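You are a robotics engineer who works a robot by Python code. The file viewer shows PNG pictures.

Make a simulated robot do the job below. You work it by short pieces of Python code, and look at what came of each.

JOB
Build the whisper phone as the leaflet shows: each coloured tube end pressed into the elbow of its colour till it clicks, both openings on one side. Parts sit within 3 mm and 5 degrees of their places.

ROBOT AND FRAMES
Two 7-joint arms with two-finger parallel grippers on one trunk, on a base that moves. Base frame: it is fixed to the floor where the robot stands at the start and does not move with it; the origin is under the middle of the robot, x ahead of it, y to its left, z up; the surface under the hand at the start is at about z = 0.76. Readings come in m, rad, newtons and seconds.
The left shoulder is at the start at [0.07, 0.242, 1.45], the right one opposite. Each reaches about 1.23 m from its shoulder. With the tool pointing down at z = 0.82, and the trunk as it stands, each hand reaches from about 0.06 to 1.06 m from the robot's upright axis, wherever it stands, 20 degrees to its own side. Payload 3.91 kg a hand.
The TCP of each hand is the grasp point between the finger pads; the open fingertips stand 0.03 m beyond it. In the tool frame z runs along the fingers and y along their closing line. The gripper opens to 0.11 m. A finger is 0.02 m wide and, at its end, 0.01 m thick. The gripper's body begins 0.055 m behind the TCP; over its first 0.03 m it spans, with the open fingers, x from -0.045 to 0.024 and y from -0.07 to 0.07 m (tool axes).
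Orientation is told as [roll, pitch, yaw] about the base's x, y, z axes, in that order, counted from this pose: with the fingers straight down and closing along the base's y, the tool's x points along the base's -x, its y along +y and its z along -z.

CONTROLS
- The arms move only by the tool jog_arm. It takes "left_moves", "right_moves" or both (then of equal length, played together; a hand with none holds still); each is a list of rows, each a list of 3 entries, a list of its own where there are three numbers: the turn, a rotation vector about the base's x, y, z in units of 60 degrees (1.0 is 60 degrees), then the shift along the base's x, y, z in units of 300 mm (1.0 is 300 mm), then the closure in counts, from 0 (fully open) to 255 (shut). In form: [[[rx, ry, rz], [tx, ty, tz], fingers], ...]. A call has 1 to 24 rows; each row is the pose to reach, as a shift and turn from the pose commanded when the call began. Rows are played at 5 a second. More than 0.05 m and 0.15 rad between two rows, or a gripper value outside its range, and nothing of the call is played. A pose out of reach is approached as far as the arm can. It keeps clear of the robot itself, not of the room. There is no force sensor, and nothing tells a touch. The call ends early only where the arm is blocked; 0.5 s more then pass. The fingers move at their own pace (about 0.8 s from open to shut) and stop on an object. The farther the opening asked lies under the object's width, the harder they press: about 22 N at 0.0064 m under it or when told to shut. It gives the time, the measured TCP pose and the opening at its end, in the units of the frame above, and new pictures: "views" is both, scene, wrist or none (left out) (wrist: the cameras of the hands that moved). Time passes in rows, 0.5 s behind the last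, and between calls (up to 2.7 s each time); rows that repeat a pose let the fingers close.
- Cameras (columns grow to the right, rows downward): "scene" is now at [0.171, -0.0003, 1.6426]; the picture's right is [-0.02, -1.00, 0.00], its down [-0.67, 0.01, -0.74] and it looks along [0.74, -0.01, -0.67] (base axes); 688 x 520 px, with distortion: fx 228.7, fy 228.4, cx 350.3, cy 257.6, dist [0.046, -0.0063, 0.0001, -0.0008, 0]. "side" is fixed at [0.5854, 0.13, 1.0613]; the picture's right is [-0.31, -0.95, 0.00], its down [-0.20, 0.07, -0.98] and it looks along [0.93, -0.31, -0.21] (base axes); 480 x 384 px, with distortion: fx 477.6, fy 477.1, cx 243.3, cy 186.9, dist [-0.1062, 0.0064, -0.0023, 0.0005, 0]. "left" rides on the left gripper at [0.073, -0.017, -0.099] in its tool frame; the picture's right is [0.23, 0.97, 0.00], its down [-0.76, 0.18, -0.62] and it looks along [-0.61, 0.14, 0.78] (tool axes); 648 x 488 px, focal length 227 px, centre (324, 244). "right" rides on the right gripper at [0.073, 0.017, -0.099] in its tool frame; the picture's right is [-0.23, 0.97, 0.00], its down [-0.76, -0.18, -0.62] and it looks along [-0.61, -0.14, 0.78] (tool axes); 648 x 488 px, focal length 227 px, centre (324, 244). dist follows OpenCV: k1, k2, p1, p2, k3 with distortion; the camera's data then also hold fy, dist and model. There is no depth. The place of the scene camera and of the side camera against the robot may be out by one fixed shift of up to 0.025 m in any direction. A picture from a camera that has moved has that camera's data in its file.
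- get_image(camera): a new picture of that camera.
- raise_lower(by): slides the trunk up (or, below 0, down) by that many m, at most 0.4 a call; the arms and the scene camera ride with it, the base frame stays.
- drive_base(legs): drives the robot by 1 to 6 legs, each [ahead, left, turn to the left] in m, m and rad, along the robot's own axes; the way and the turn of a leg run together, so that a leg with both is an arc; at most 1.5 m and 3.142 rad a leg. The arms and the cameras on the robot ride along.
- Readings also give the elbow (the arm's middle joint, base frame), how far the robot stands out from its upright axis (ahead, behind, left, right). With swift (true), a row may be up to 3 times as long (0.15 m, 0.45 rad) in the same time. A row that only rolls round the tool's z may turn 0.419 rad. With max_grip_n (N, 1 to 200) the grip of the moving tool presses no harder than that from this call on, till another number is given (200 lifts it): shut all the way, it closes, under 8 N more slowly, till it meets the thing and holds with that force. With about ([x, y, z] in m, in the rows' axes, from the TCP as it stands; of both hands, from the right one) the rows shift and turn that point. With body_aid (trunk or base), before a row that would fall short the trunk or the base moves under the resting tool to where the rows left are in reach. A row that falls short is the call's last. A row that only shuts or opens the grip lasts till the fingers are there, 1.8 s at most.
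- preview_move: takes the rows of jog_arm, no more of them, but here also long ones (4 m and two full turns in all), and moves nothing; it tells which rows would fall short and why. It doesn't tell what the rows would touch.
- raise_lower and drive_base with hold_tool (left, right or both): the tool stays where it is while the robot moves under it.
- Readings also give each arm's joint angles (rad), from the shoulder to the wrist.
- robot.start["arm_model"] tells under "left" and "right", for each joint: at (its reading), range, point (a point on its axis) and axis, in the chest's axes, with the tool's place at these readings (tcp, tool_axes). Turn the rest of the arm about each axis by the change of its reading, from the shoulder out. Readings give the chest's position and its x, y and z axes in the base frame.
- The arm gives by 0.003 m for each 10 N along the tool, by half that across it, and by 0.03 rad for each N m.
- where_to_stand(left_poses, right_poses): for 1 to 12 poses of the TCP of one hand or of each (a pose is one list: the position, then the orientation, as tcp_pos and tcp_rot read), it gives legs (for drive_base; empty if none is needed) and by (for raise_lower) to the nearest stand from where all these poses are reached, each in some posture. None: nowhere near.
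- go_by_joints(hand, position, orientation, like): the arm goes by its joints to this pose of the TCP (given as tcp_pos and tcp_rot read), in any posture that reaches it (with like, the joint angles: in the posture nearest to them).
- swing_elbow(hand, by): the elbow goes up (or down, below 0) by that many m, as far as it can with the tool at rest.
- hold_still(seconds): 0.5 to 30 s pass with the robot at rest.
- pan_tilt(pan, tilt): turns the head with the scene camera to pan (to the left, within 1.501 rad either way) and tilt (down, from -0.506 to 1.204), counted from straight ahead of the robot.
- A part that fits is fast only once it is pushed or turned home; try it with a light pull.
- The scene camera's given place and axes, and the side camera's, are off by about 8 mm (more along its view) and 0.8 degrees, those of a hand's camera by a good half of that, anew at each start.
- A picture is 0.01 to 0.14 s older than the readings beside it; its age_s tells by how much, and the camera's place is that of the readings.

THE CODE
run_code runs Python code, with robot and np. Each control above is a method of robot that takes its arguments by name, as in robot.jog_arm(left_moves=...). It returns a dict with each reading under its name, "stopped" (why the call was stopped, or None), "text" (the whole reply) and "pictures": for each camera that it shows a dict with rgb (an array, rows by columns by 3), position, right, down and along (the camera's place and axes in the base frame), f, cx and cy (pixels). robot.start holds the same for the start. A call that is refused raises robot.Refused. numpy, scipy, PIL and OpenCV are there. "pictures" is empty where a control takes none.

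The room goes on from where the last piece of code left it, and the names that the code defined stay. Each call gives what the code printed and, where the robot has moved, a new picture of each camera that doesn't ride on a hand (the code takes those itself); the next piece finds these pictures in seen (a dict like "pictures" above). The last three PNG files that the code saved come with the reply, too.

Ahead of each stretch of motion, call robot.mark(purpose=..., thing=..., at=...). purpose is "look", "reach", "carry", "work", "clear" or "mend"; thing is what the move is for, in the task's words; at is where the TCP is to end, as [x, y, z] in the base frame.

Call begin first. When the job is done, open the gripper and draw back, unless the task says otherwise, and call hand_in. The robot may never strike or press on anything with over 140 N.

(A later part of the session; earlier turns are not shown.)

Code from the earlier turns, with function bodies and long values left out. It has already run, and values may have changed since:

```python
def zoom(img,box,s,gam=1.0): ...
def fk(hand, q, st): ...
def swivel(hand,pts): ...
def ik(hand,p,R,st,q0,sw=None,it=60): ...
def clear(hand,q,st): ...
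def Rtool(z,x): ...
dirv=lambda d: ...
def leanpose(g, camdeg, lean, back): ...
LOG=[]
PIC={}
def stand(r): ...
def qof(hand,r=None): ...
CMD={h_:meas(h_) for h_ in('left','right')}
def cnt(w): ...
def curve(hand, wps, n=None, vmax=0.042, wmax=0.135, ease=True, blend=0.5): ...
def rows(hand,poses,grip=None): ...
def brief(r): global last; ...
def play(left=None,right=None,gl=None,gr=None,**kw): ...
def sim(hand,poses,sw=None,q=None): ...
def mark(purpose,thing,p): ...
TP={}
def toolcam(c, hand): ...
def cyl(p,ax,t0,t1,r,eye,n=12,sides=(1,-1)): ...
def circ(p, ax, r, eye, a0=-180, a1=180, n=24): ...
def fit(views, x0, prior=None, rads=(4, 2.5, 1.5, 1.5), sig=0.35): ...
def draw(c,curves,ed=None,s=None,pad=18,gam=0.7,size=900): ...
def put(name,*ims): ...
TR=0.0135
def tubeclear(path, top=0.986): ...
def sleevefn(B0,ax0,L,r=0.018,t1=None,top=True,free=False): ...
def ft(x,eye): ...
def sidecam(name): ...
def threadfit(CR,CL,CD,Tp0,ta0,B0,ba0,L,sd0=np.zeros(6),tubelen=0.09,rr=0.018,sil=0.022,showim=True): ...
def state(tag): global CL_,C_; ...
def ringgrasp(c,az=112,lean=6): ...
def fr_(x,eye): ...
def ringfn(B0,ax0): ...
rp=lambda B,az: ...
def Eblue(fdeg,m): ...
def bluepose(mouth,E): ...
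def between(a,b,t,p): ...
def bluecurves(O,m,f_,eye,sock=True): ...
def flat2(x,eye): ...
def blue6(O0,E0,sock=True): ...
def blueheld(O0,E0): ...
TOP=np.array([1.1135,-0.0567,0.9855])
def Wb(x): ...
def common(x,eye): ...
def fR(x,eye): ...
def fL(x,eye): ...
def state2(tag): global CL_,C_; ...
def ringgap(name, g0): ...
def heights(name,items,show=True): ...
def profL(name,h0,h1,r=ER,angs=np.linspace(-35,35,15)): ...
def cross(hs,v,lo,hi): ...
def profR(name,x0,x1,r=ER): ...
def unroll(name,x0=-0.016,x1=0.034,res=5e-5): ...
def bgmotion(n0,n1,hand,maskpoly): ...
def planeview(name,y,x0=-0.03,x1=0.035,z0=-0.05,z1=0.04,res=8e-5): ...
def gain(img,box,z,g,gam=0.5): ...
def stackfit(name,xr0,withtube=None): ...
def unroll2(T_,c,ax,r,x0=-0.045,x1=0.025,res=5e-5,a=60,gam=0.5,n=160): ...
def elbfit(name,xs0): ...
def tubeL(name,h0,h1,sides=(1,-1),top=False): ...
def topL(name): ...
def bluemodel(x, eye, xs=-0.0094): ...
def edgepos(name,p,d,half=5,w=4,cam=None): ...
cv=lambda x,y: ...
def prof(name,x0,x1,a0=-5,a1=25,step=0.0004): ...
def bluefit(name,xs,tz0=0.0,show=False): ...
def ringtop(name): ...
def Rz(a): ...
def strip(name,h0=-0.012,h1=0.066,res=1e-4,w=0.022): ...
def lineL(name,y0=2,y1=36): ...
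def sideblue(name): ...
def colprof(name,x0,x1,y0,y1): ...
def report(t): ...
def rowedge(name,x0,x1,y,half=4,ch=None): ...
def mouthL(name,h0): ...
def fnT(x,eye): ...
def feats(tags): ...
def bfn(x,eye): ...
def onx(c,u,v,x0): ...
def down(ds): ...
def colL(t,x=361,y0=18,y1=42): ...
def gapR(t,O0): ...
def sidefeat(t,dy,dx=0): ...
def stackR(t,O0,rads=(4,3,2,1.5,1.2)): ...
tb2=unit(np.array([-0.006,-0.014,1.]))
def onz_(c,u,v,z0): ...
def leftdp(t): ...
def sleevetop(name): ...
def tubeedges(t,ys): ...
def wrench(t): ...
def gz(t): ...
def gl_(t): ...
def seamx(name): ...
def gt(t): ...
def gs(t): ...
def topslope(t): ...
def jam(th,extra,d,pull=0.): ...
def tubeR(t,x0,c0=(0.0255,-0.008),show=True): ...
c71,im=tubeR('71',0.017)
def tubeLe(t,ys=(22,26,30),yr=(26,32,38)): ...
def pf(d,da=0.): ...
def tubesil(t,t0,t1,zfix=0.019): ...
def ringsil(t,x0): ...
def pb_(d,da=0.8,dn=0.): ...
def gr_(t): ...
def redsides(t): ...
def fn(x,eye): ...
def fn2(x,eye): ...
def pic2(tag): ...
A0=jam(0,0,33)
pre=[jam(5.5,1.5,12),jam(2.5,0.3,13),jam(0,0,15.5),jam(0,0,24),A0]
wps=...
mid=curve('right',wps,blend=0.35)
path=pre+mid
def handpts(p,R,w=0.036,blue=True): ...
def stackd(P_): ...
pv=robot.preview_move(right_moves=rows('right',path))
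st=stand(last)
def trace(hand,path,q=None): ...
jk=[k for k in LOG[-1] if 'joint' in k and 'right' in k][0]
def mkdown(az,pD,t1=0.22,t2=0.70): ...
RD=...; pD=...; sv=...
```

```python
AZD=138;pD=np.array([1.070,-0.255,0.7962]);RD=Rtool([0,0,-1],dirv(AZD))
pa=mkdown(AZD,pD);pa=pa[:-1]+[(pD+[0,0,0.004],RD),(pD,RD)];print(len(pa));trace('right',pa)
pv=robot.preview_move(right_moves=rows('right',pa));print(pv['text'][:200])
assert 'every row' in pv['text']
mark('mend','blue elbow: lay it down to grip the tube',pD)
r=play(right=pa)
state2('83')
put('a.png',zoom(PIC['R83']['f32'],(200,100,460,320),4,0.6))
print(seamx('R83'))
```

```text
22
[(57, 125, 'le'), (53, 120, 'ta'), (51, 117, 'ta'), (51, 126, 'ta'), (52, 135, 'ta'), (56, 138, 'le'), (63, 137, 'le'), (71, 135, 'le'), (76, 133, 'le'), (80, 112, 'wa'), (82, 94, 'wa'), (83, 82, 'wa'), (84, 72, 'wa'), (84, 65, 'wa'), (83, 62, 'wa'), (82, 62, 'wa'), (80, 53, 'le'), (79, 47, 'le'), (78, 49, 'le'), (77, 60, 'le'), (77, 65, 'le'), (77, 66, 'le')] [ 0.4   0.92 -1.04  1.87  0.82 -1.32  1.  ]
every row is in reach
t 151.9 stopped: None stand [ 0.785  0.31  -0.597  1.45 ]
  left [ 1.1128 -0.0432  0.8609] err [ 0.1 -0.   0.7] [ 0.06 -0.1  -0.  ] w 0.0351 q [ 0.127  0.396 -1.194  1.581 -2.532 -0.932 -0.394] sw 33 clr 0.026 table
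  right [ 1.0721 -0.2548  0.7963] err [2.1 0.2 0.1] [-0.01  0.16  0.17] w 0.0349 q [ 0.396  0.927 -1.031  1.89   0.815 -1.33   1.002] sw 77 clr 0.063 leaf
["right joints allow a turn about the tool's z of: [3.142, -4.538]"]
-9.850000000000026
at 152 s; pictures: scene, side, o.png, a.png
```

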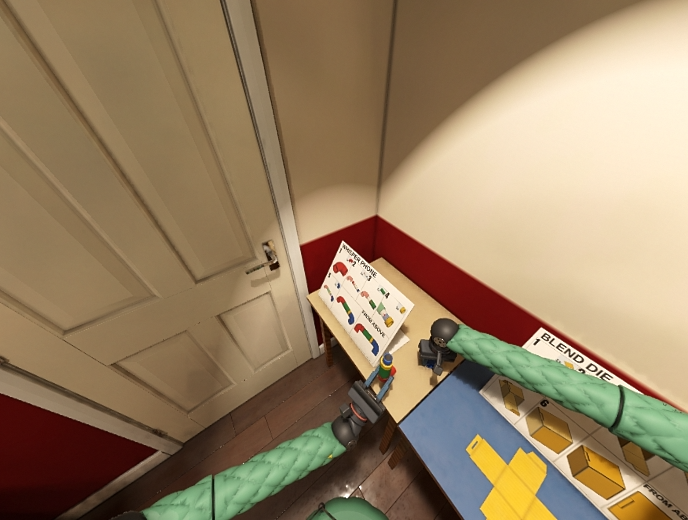

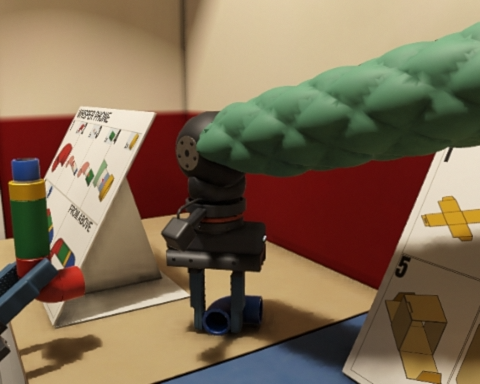

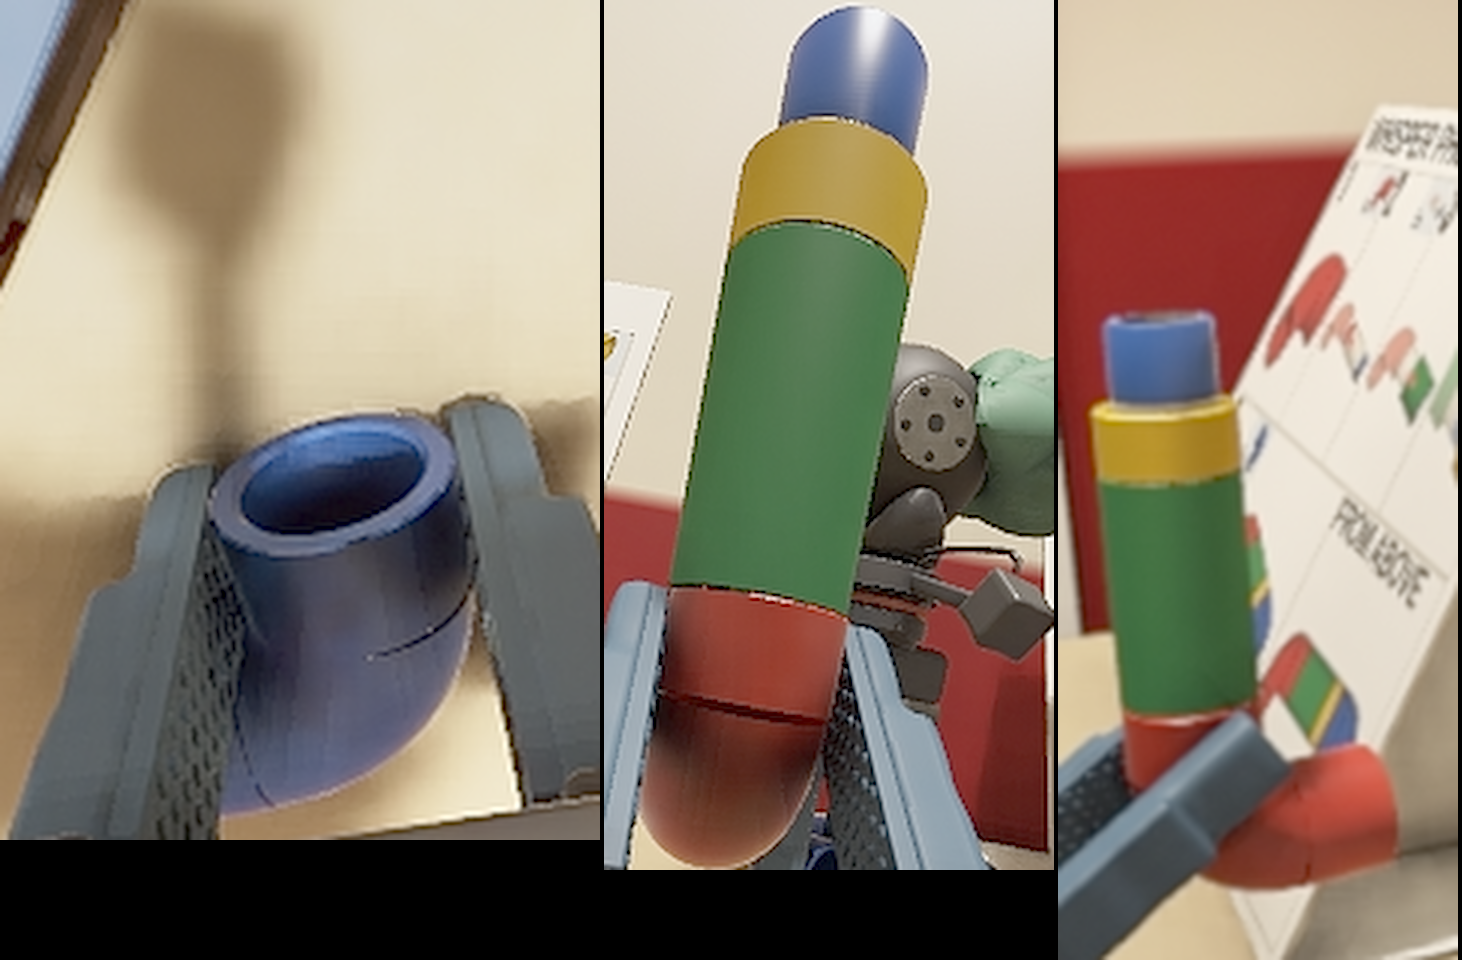

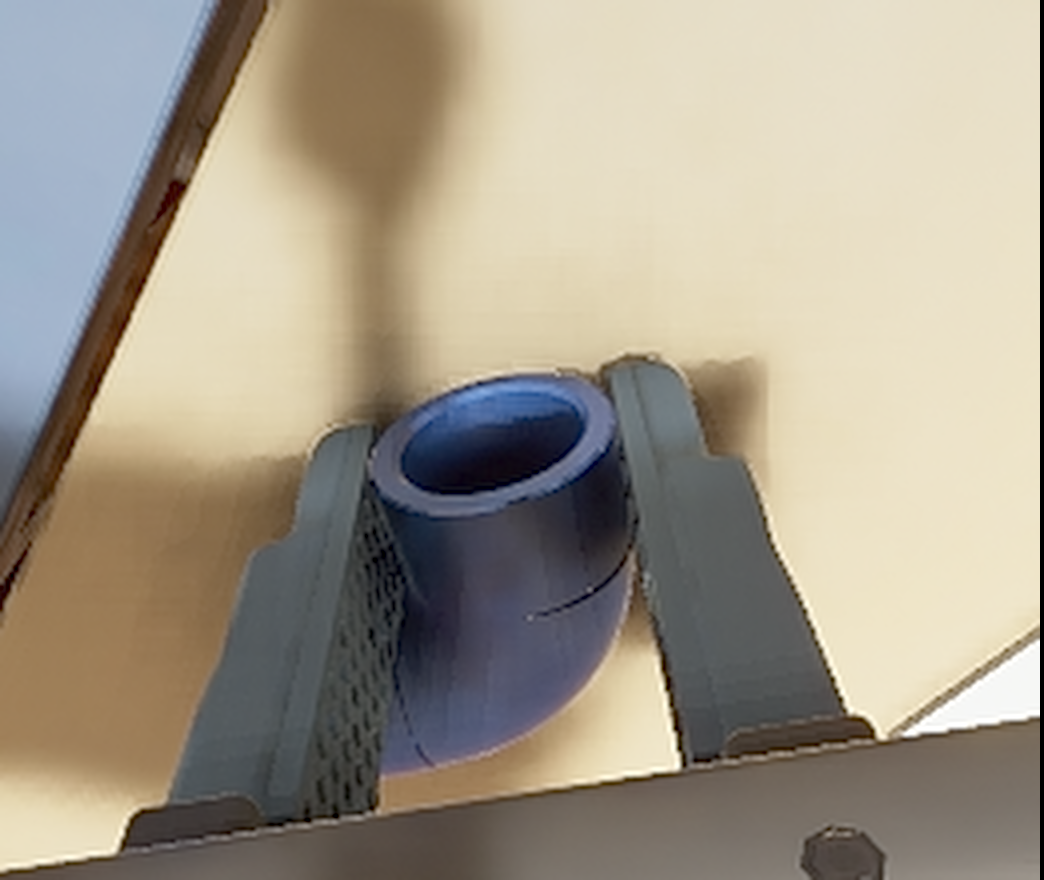

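```python
print(TOP, TP['R71'][0]+TP['R71'][1]@c71, TP['R73'][0]+TP['R73'][1]@np.array([0.016,0,0.0195]))
TOP2=np.array([1.1138,-0.0585,0.9858])
gp=TOP2-0.009*tb2
GT2=leanpose(gp,160,5,0.021)
above=(GT2[0]+0.030*tb2,GT2[1])
sv=CMD['right']
up=curve('right',[(pD+[0,0,0.08],RD),between((pD,RD),GT2,0.7,[1.082,-0.19,1.035]),(GT2[0]+0.055*tb2,GT2[1]),above],blend=0.35)
path=[(pD,RD)]+up;print(len(path),[round(stackd(handpts(*x,w=0.05,blue=False))*1e3) for x in path]);trace('right',path+[GT2])
pv=robot.preview_move(right_moves=rows('right',path));print(pv['text'][:200]);assert 'every row' in pv['text']
mark('reach','tube, to press its red end home',GT2[0])
r=play(right=path,gr=cnt(0.05))
state2('84')
put('a.png',zoom(PIC['R84']['f32'],(200,100,460,320),4,0.6))
```

```text
[ 1.1135 -0.0567  0.9855] [ 1.11556938 -0.05842857  0.98580457] [ 1.11722674 -0.05883529  0.98480243]
12 [75, 78, 92, 102, 89, 87, 90, 69, 40, 28, 31, 21]
[(77, 66, 'le'), (77, 60, 'le'), (77, 48, 'le'), (77, 36, 'le'), (76, 33, 'le'), (75, 44, 'le'), (73, 49, 'wa'), (71, 48, 'wa'), (68, 55, 'wa'), (65, 67, 'wa'), (62, 70, 'bl'), (62, 70, 'bl'), (62, 69, 'bl')] [ 0.57  0.77 -1.13  2.31  0.79 -1.72  1.04]
every row is in reach
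t 155.4 stopped: None stand [ 0.785  0.311 -0.597  1.451]
  left [ 1.1127 -0.0436  0.8609] err [ 0.  -0.4  0.7] [ 0.17 -0.08  0.05] w 0.0351 q [ 0.127  0.394 -1.194  1.578 -2.534 -0.932 -0.394] sw 33 clr 0.025 table
  right [ 1.1101 -0.0604  1.0303] err [-1.9 -2.2  2.6] [-0.21 -0.09  0.04] w 0.0499 q [ 0.602  0.78  -1.096  2.368  0.826 -1.773  1.07 ] sw 62 clr 0.07 blend
["right joints allow a turn about the tool's z of: [2.094, -4.363]"]
at 155 s; pictures: scene, side, o.png, a.png
```

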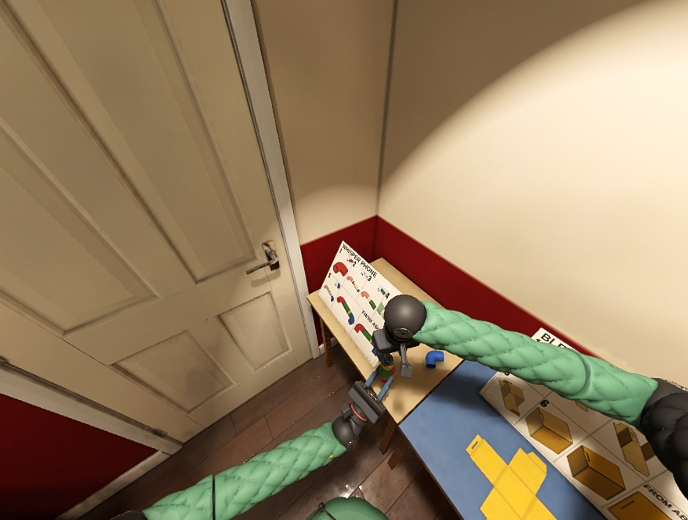

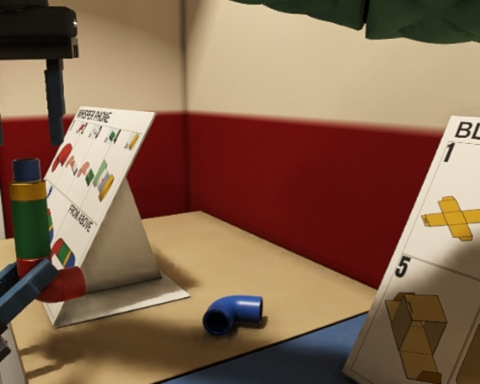

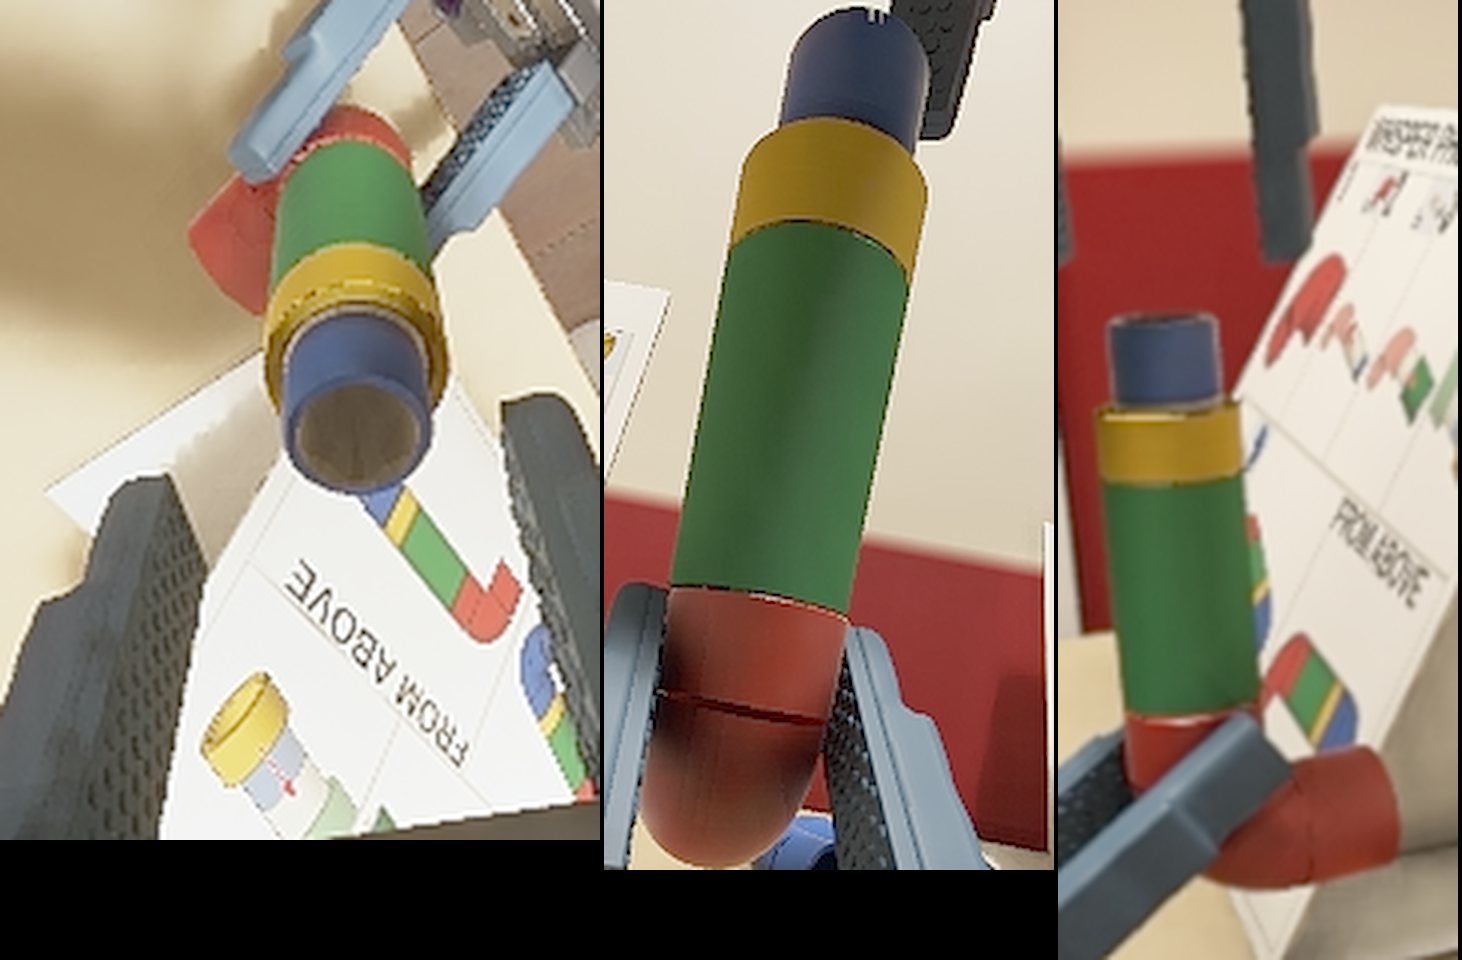

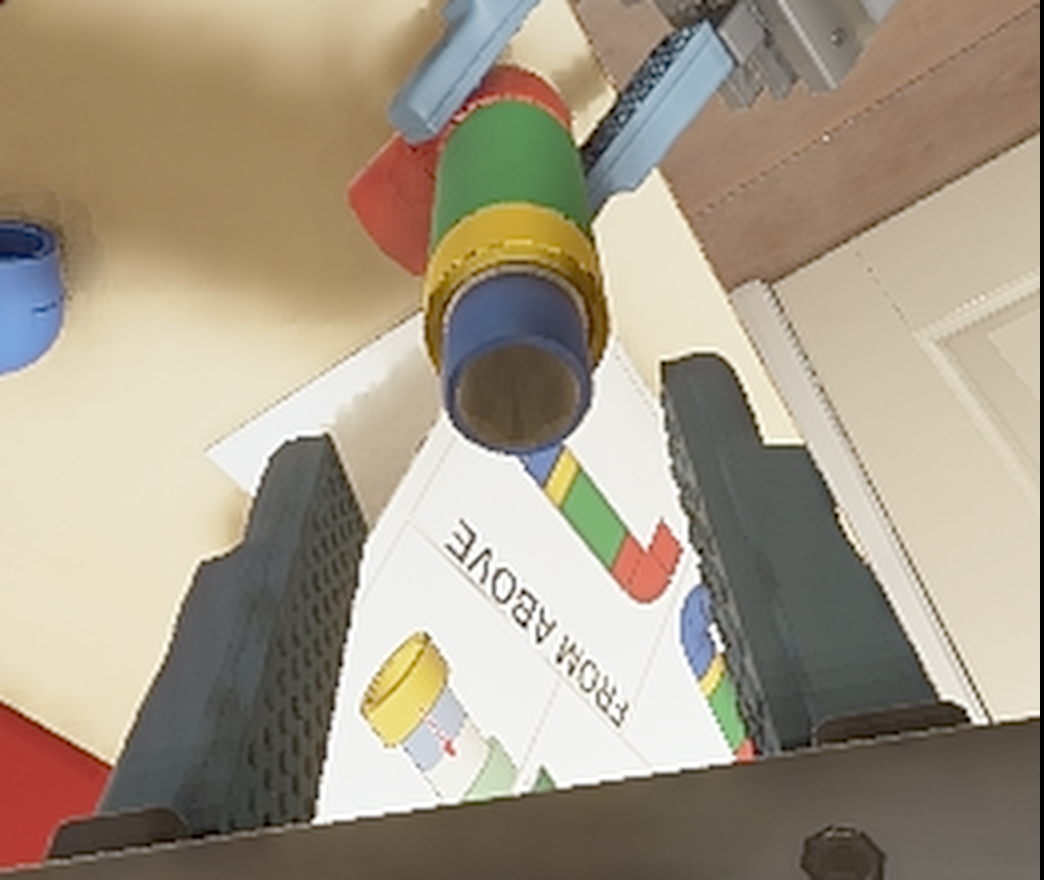

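```python
T_=toolcam(PIC['R84'],'right');p_,R_=TP['R84'];axd=R_.T@(-tb2)
c0=R_.T@(np.array([1.1156,-0.0585,0.9858])-p_);print(c0)
def fn(x,eye):
    c=c0+x[:3];return circ(c+0.0004*axd,axd,TR,eye,100,260,16)+circ(c,axd,0.0108+x[3],eye,-180,180,24)+cyl(c,axd,0.003,0.012,TR,eye,6)
x,ED=fit([(T_,fn,None)],[0,0,0,0],prior=[.004,.004,.002,.001],rads=(4,2.5,1.5))
put('a.png',draw(T_,fn(x,T_['position']),ED[0],s=10,pad=10,gam=0.6))
ctop=c0+x[:3];print('top tool',ctop*1e3,'room',p_+R_@ctop)
for t in ['28','72','73','83','84']:
    print(t,'tube L',[round(float(edgepos('L'+t,(340.5-0.17*(y-25),y),(1,0.17),4,1)),2) for y in (26,29,32)],'R',[round(float(edgepos('L'+t,(386-0.17*(y-35),y),(1,0.17),4,1)),2) for y in (36,39,42)])
```

```text
[-0.00063725  0.00414789  0.04517448]
fit n 54 rms px 0.4 x(mm) [-1.43 -1.96  6.06  2.12] sd [0.48 0.11 0.86 0.1 ]
top tool [-2.06810909  2.18558376 51.23257403] room [ 1.11678026 -0.06103906  0.97990435]
28 tube L [1.28, 1.35, 1.24] R [2.02, 1.91, 1.73]
72 tube L [0.17, 0.01, 0.09] R [0.73, 1.12, 0.56]
73 tube L [-0.97, -0.82, -0.85] R [-0.53, -0.34, -0.56]
83 tube L [-0.04, -0.3, -0.17] R [-0.09, -0.0, -0.25]
84 tube L [-0.02, -0.2, -0.1] R [0.54, 0.29, 0.47]
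at 155 s; pictures: a.png
```

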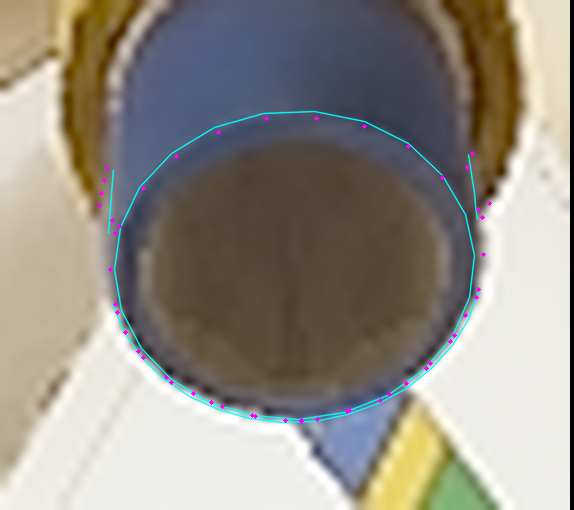

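```python
c0=np.array([0.001,0.0027,0.0455])
def fn(x,eye):
    c=c0+[x[0],x[1],0];return circ(c+0.0003*axd,axd,TR+x[2],eye,110,250,16)+circ(c,axd,0.0105+x[3],eye,-180,180,24)
x,ED=fit([(T_,fn,None)],[0,0,0,0],prior=[.004,.004,.0004,.0005],rads=(1.6,1.3,1.2))
put('a.png',draw(T_,fn(x,T_['position']),ED[0],s=10,pad=10,gam=0.6))
ctop=c0+[x[0],x[1],0];print('top tool',ctop*1e3,'room',p_+R_@ctop)
```

```text
fit n 41 rms px 0.36 x(mm) [-1.2  -0.21 -1.62  0.75] sd [0.08 0.09 0.11 0.07]
top tool [-0.2020117   2.49205423 45.5       ] room [ 1.11465548 -0.05992033  0.98544262]
at 155 s; pictures: a.png
```

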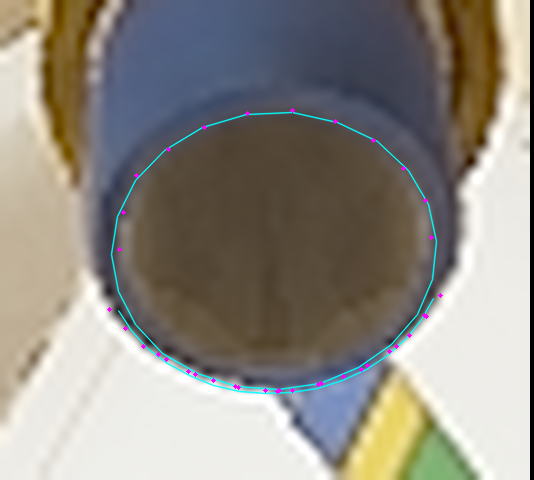

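```python
pT,RT=GT2
def pt_(d,off=(0,0,0)): return (pT+d*1e-3*tb2+np.array(off)*1e-3,RT)
r=play(right=[pt_(20),pt_(6),pt_(-0.7),pt_(-0.7)],gr=[cnt(0.05),cnt(0.045),cnt(0.04),255])
state2('85');print(np.round(wrench('85'),2));feats(['84','85'])
put('a.png',zoom(PIC['R85']['f32'],(240,130,420,290),5,0.6),zoom(PIC['D85']['f32'],(0,130,70,210),10,0.6))
```

```text
t 156.8 stopped: None stand [ 0.785  0.312 -0.598  1.451]
  left [ 1.1129 -0.0434  0.8606] err [ 0.2 -0.2  0.4] [ 0.16 -0.02  0.04] w 0.0351 q [ 0.127  0.394 -1.194  1.578 -2.534 -0.932 -0.394] sw 33 clr 0.025 table
  right [ 1.1139 -0.0582  0.9972] err [ 1.7 -0.5  0.2] [-0.12 -0.    0.16] w 0.0254 q [ 0.571  0.775 -1.121  2.327  0.777 -1.728  1.051] sw 62 clr 0.069 blend
["right joints allow a turn about the tool's z of: [2.269, -4.712]"]
[[ 0.28 -0.61 -2.09]
 [-0.02 -0.01 -0.01]
 [-0.08 -0.04 -0.01]]
    red bottom  red mouth       seam sleeve top   ring top   sleeve L   sleeve R     ring L     blue L     blue R
  84      2.28       2.38       1.16       1.59       2.24      -2.14      -2.36      -2.29      -2.01       2.16
  85      2.28       2.38       1.14       1.59      -0.48      -2.14      -2.35      -2.27      -1.86      -0.28
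at 157 s; pictures: scene, side, o.png, a.png
```

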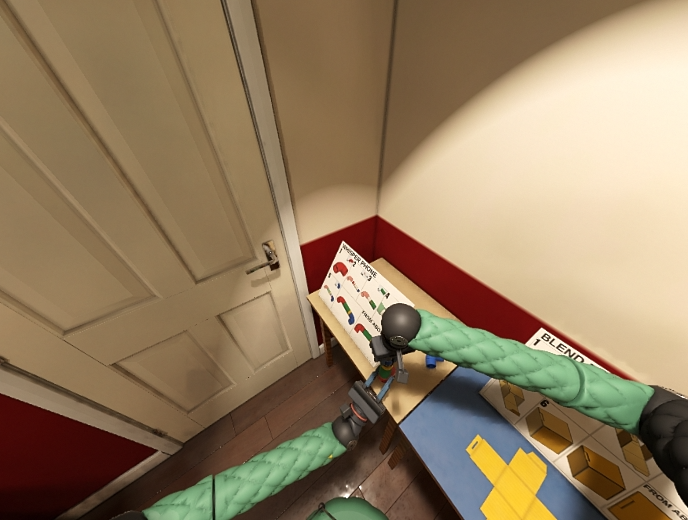

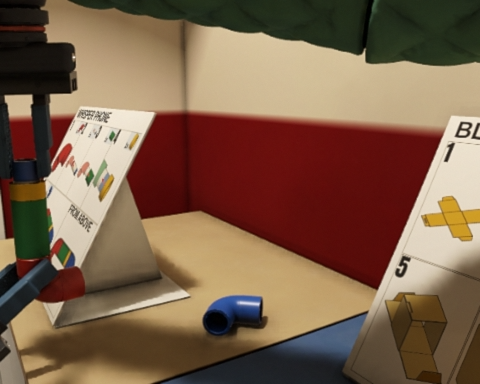

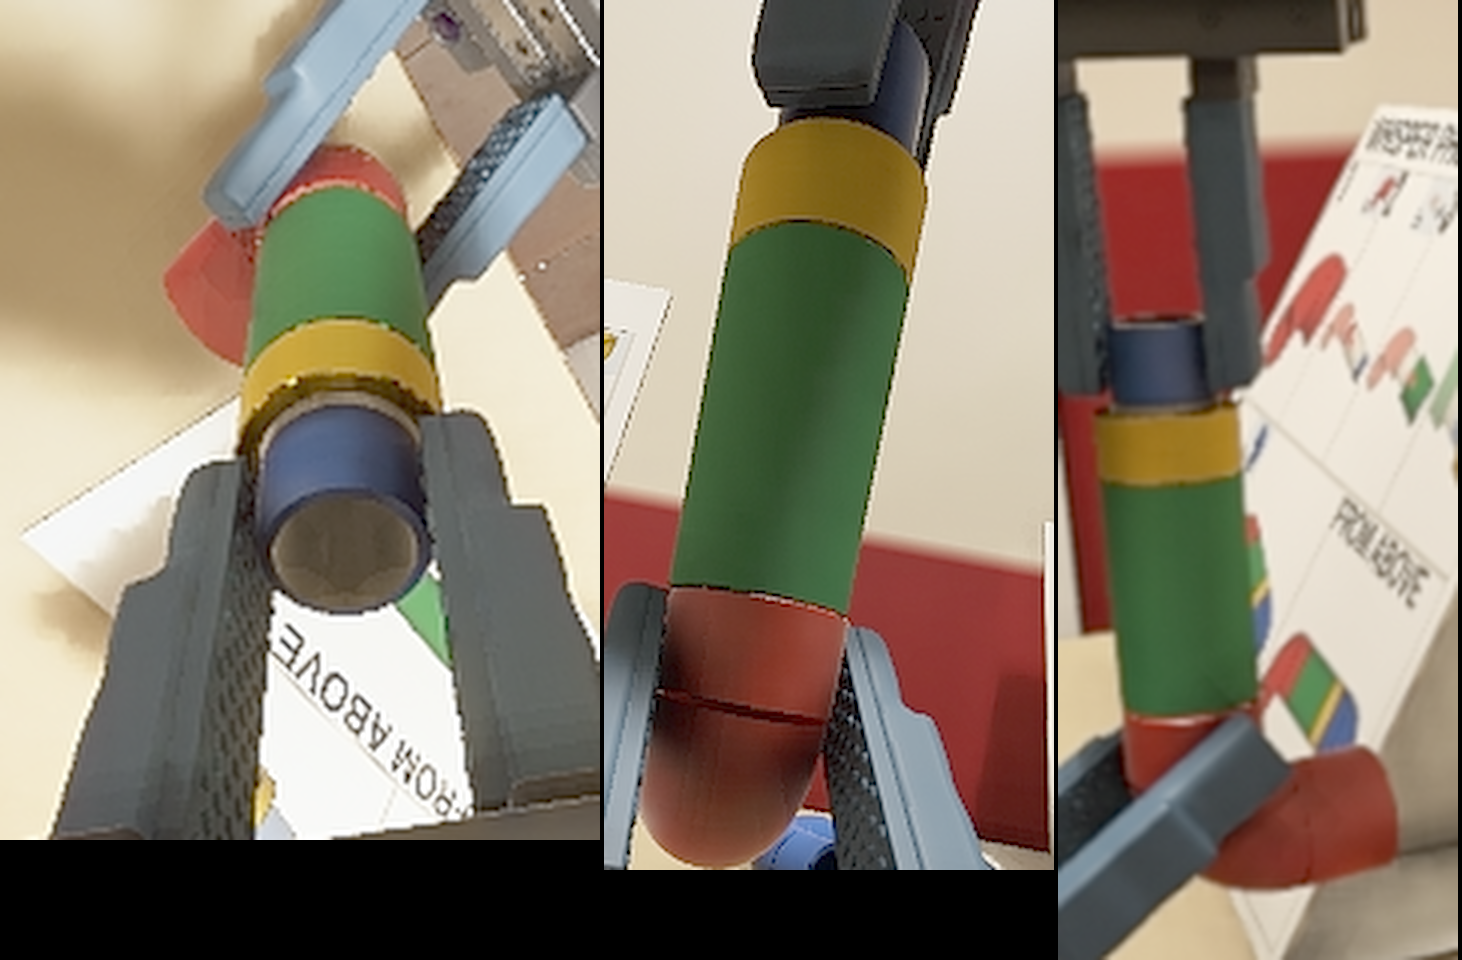

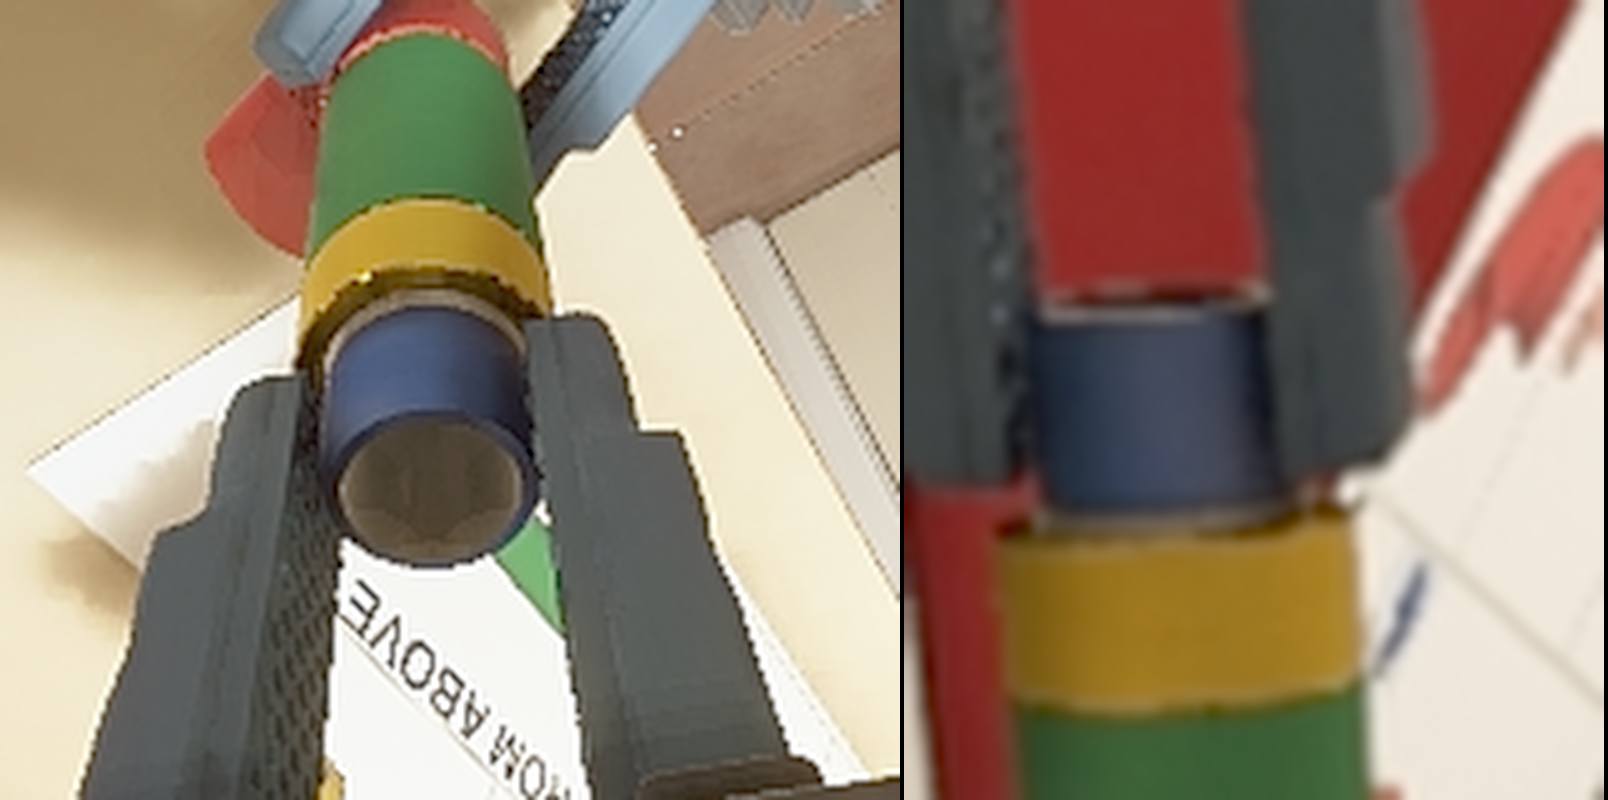

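```python
of=(-0.8,0.7,0)
mark('work','tube: press its red end home till it clicks',pt_(-11)[0])
r=play(right=[pt_(d,of) for d in (-3,-6,-9,-11,-11)])
state2('86');print(np.round(wrench('86'),2))
mark('work','tube: light pull to check the click',pt_(2.5)[0])
r=play(right=[pt_(d,of) for d in (-6,-1.5,1,2.5)])
state2('87');print(np.round(wrench('87'),2))
put('a.png',*[zoom(PIC['D'+t]['f32'],(0,130,60,230),8,0.6) for t in ['85','86','87']])
put('b.png',*[gt(t) for t in ['85','86','87']])
```

```text
t 157.9 stopped: None stand [ 0.785  0.312 -0.597  1.451]
  left [ 1.1129 -0.0436  0.8567] err [ 0.3 -0.4 -3.5] [ 0.53 -0.13  0.09] w 0.0351 q [ 0.126  0.396 -1.196  1.574 -2.534 -0.929 -0.396] sw 34 clr 0.024 table
  right [ 1.1124 -0.0568  0.992 ] err [1.  0.1 5.3] [ 0.43 -0.14 -0.02] w 0.0253 q [ 0.562  0.78  -1.121  2.323  0.773 -1.71   1.045] sw 62 clr 0.069 blend
["right joints allow a turn about the tool's z of: [2.443, -4.712]"]
[[-1.590e+00 -1.720e+00 -2.181e+01]
 [-2.000e-02 -4.000e-02  1.000e-02]
 [-2.000e-01  1.200e-01  1.000e-02]]
t 159.1 stopped: None stand [ 0.785  0.312 -0.598  1.451]
  left [ 1.1121 -0.0448  0.8627] err [-0.6 -1.6  2.5] [-0.34 -0.43 -0.1 ] w 0.0351 q [ 0.129  0.394 -1.194  1.58  -2.538 -0.935 -0.396] sw 33 clr 0.027 table
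  right [ 1.1119 -0.0565  0.9994] err [ 0.6  0.5 -0.8] [-0.25 -0.2  -0.13] w 0.0253 q [ 0.569  0.777 -1.119  2.334  0.77  -1.731  1.054] sw 62 clr 0.069 blend
["right joints allow a turn about the tool's z of: [2.269, -4.712]"]
[[-3.76  1.58 12.58]
 [-0.02 -0.11  0.05]
 [ 0.14  0.27  0.05]]
at 159 s; pictures: scene, side, o.png, a.png, b.png
```

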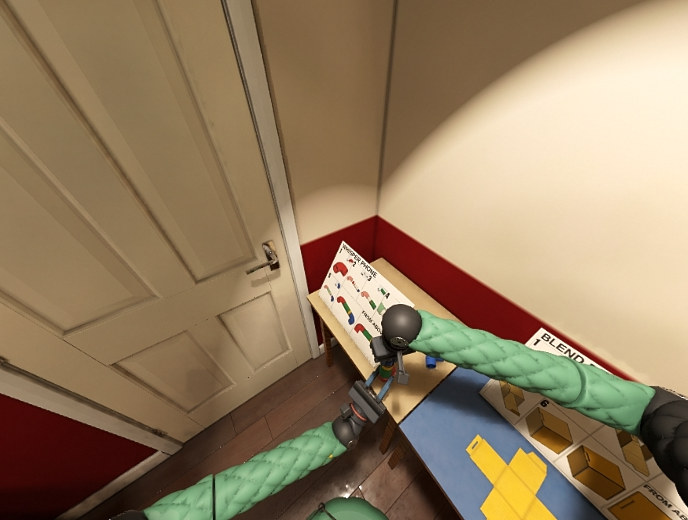

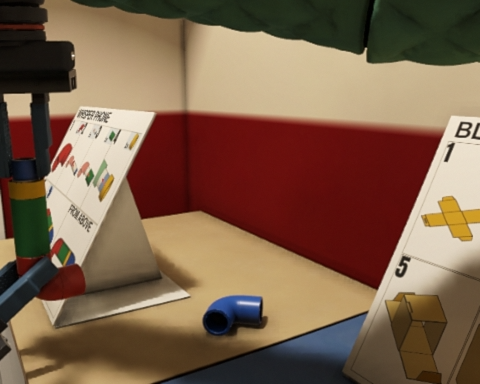

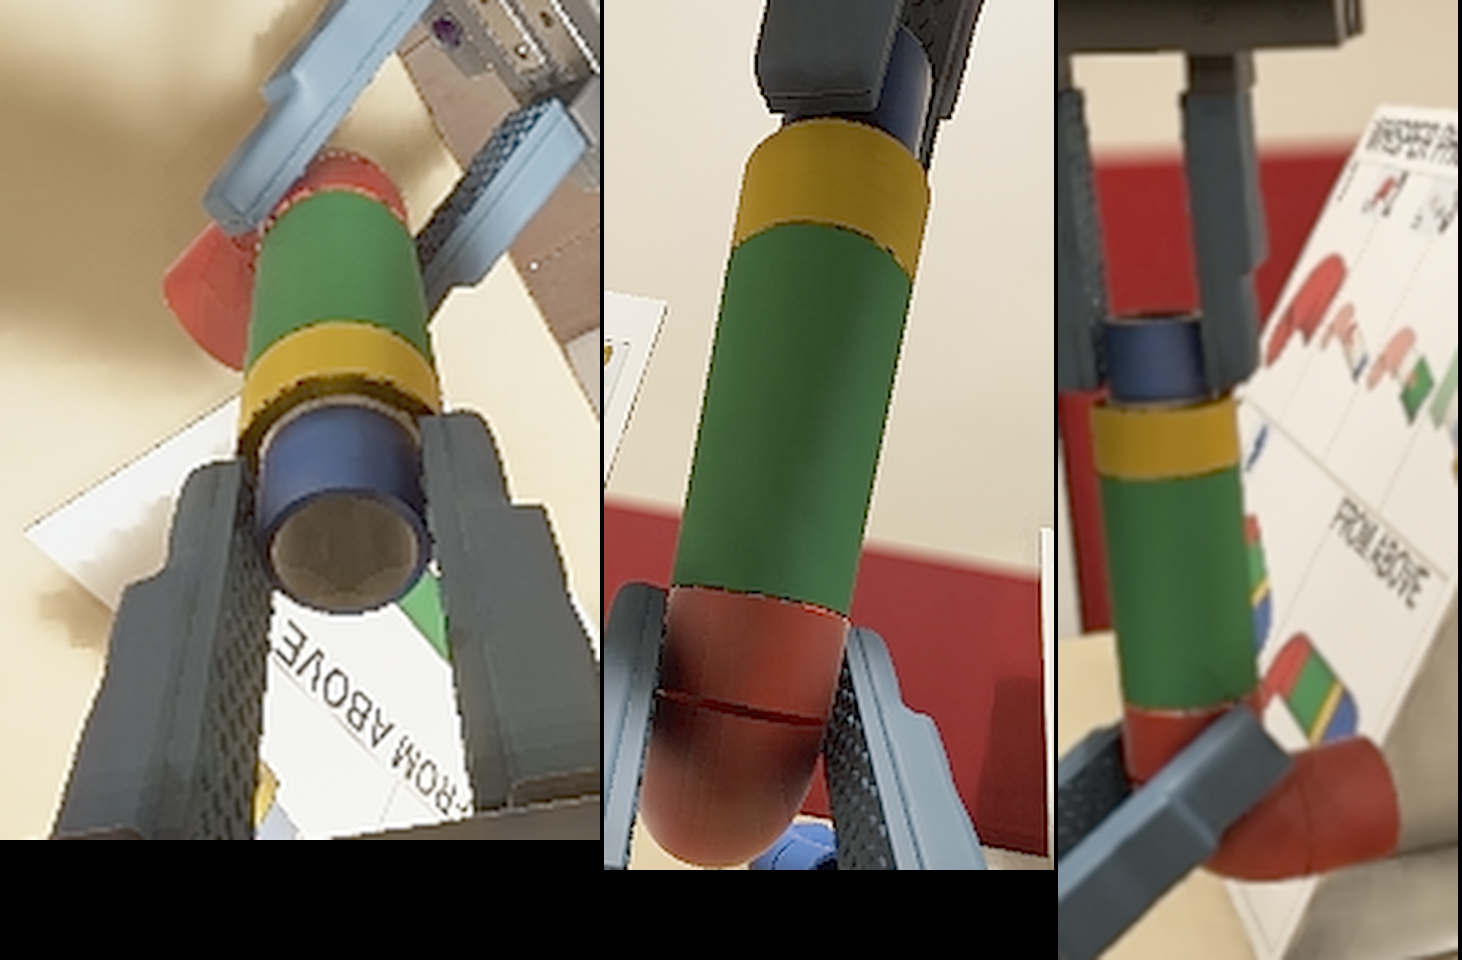

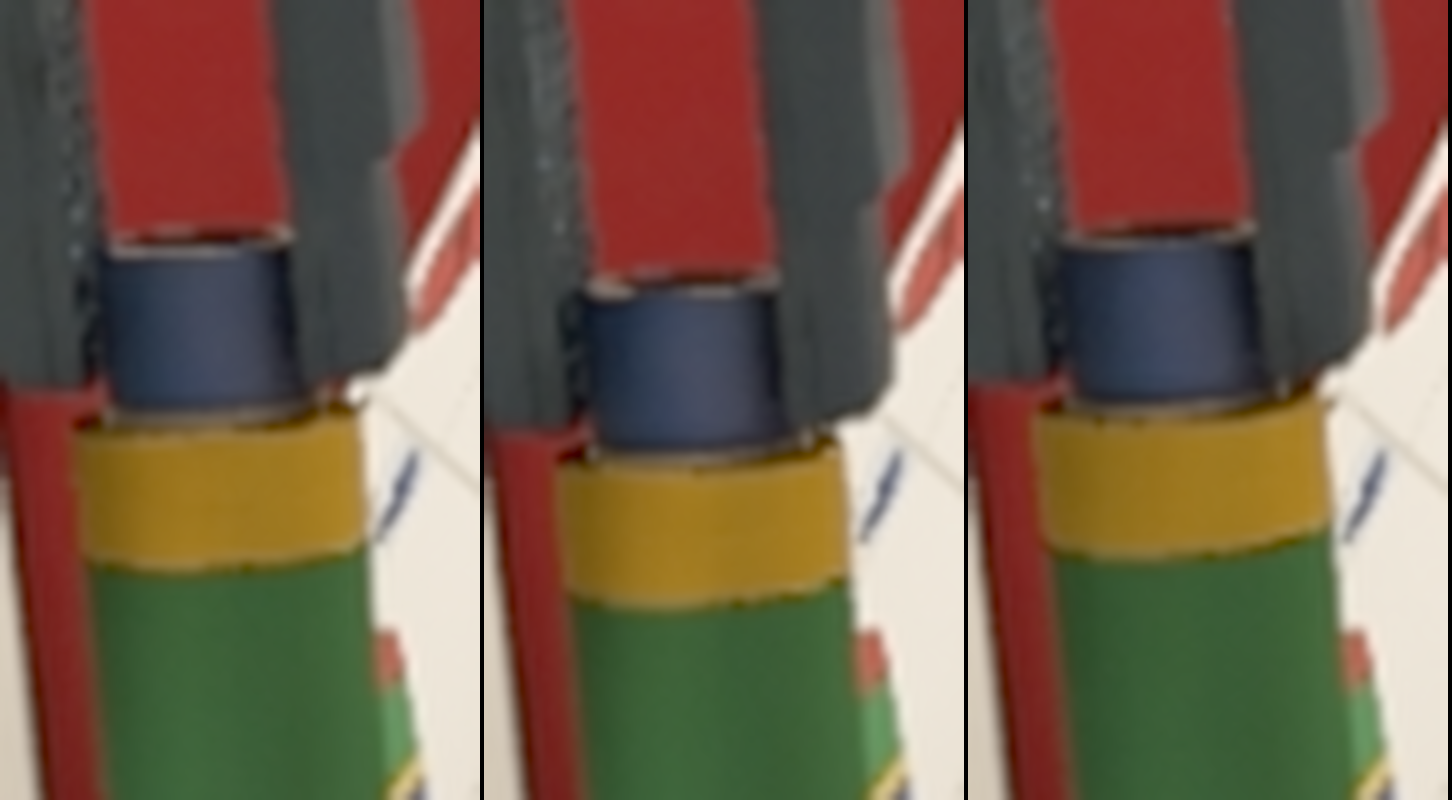

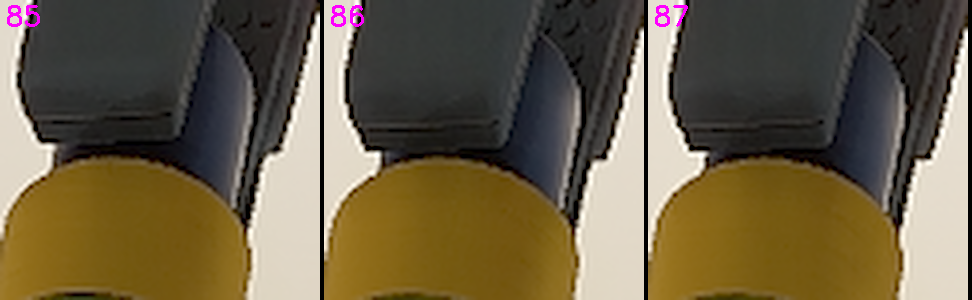

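```python
of2=(-0.2,0.5,0)
first=[pt_(0,of2),pt_(-2.4,of2),pt_(-2.4,of2),pt_(-2.4,of2)]
sv=CMD['right'];CMD['right']=first[-1]
dn=curve('right',[(pT+0.052*tb2,RT),between((pD,RD),GT2,0.7,[1.082,-0.19,1.035]),(pD+[0,0,0.09],RD),(pD+[0,0,0.0005],RD)],blend=0.35);CMD['right']=sv
path=first+dn;g=[255,255,255,cnt(0.052)]+[cnt(0.052)]*len(dn)
print(len(path),[round(stackd(handpts(*x,w=0.052,blue=False))*1e3) for x in path]);trace('right',path)
pv=robot.preview_move(right_moves=rows('right',path,g));print(pv['text'][:200]);assert 'every row' in pv['text']
mark('clear','tube',pT+0.05*tb2)
r=play(right=path[:4],gr=g[:4])
mark('reach','blue elbow',pD)
r=play(right=path[4:],gr=g[4:])
state2('88')
put('a.png',zoom(PIC['R83']['f32'],(240,160,400,310),5,0.6),zoom(PIC['R88']['f32'],(240,160,400,310),5,0.6))
print(seamx('R83'),seamx('R88'))
for t in ['28','84','88']:
    print(t,'tube L',[round(float(edgepos('L'+t,(340.5-0.17*(y-25),y),(1,0.17),4,1)),2) for y in (26,29,32)],'R',[round(float(edgepos('L'+t,(386-0.17*(y-35),y),(1,0.17),4,1)),2) for y in (36,39,42)])
```

```text
16 [9, 9, 9, 9, 15, 23, 27, 48, 75, 94, 88, 94, 103, 92, 78, 75]
[(62, 69, 'bl'), (62, 69, 'bl'), (62, 69, 'bl'), (62, 69, 'bl'), (62, 69, 'bl'), (63, 71, 'bl'), (66, 64, 'wa'), (69, 54, 'wa'), (72, 49, 'wa'), (74, 51, 'wa'), (75, 40, 'le'), (76, 33, 'le'), (76, 37, 'le'), (77, 49, 'le'), (77, 60, 'le'), (77, 65, 'le')] [ 0.39  0.92 -1.02  1.87  0.82 -1.33  0.99]
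every row is in reach
t 160.1 stopped: None stand [ 0.785  0.312 -0.598  1.451]
  left [ 1.1129 -0.0443  0.8602] err [ 0.2 -1.1 -0. ] [ 0.05 -0.07 -0.07] w 0.0351 q [ 0.127  0.394 -1.194  1.578 -2.532 -0.932 -0.394] sw 33 clr 0.025 table
  right [ 1.1123 -0.0559  0.9954] err [0.4 1.3 0.1] [ 0.11 -0.02  0.01] w 0.0526 q [ 0.565  0.777 -1.119  2.327  0.773 -1.723  1.049] sw 62 clr 0.069 blend
["right joints allow a turn about the tool's z of: [2.269, -4.712]"]
t 163.6 stopped: None stand [ 0.785  0.31  -0.597  1.45 ]
  left [ 1.1128 -0.0442  0.86  ] err [ 0.1 -1.1 -0.2] [ 0.05 -0.07 -0.07] w 0.0351 q [ 0.127  0.396 -1.192  1.583 -2.532 -0.929 -0.396] sw 33 clr 0.025 table
  right [ 1.0708 -0.2531  0.7968] err [0.8 1.9 0.1] [ 0.08  0.09 -0.06] w 0.0526 q [ 0.396  0.929 -1.033  1.895  0.815 -1.328  1.009] sw 77 clr 0.063 leaf
["right joints allow a turn about the tool's z of: [3.142, -4.363]"]
-9.850000000000026 -9.550000000000027
28 tube L [1.28, 1.35, 1.24] R [2.02, 1.91, 1.73]
84 tube L [-0.02, -0.2, -0.1] R [0.54, 0.29, 0.47]
88 tube L [0.27, 0.53, 0.31] R [0.73, 0.81, 0.63]
at 164 s; pictures: scene, side, o.png, a.png
```

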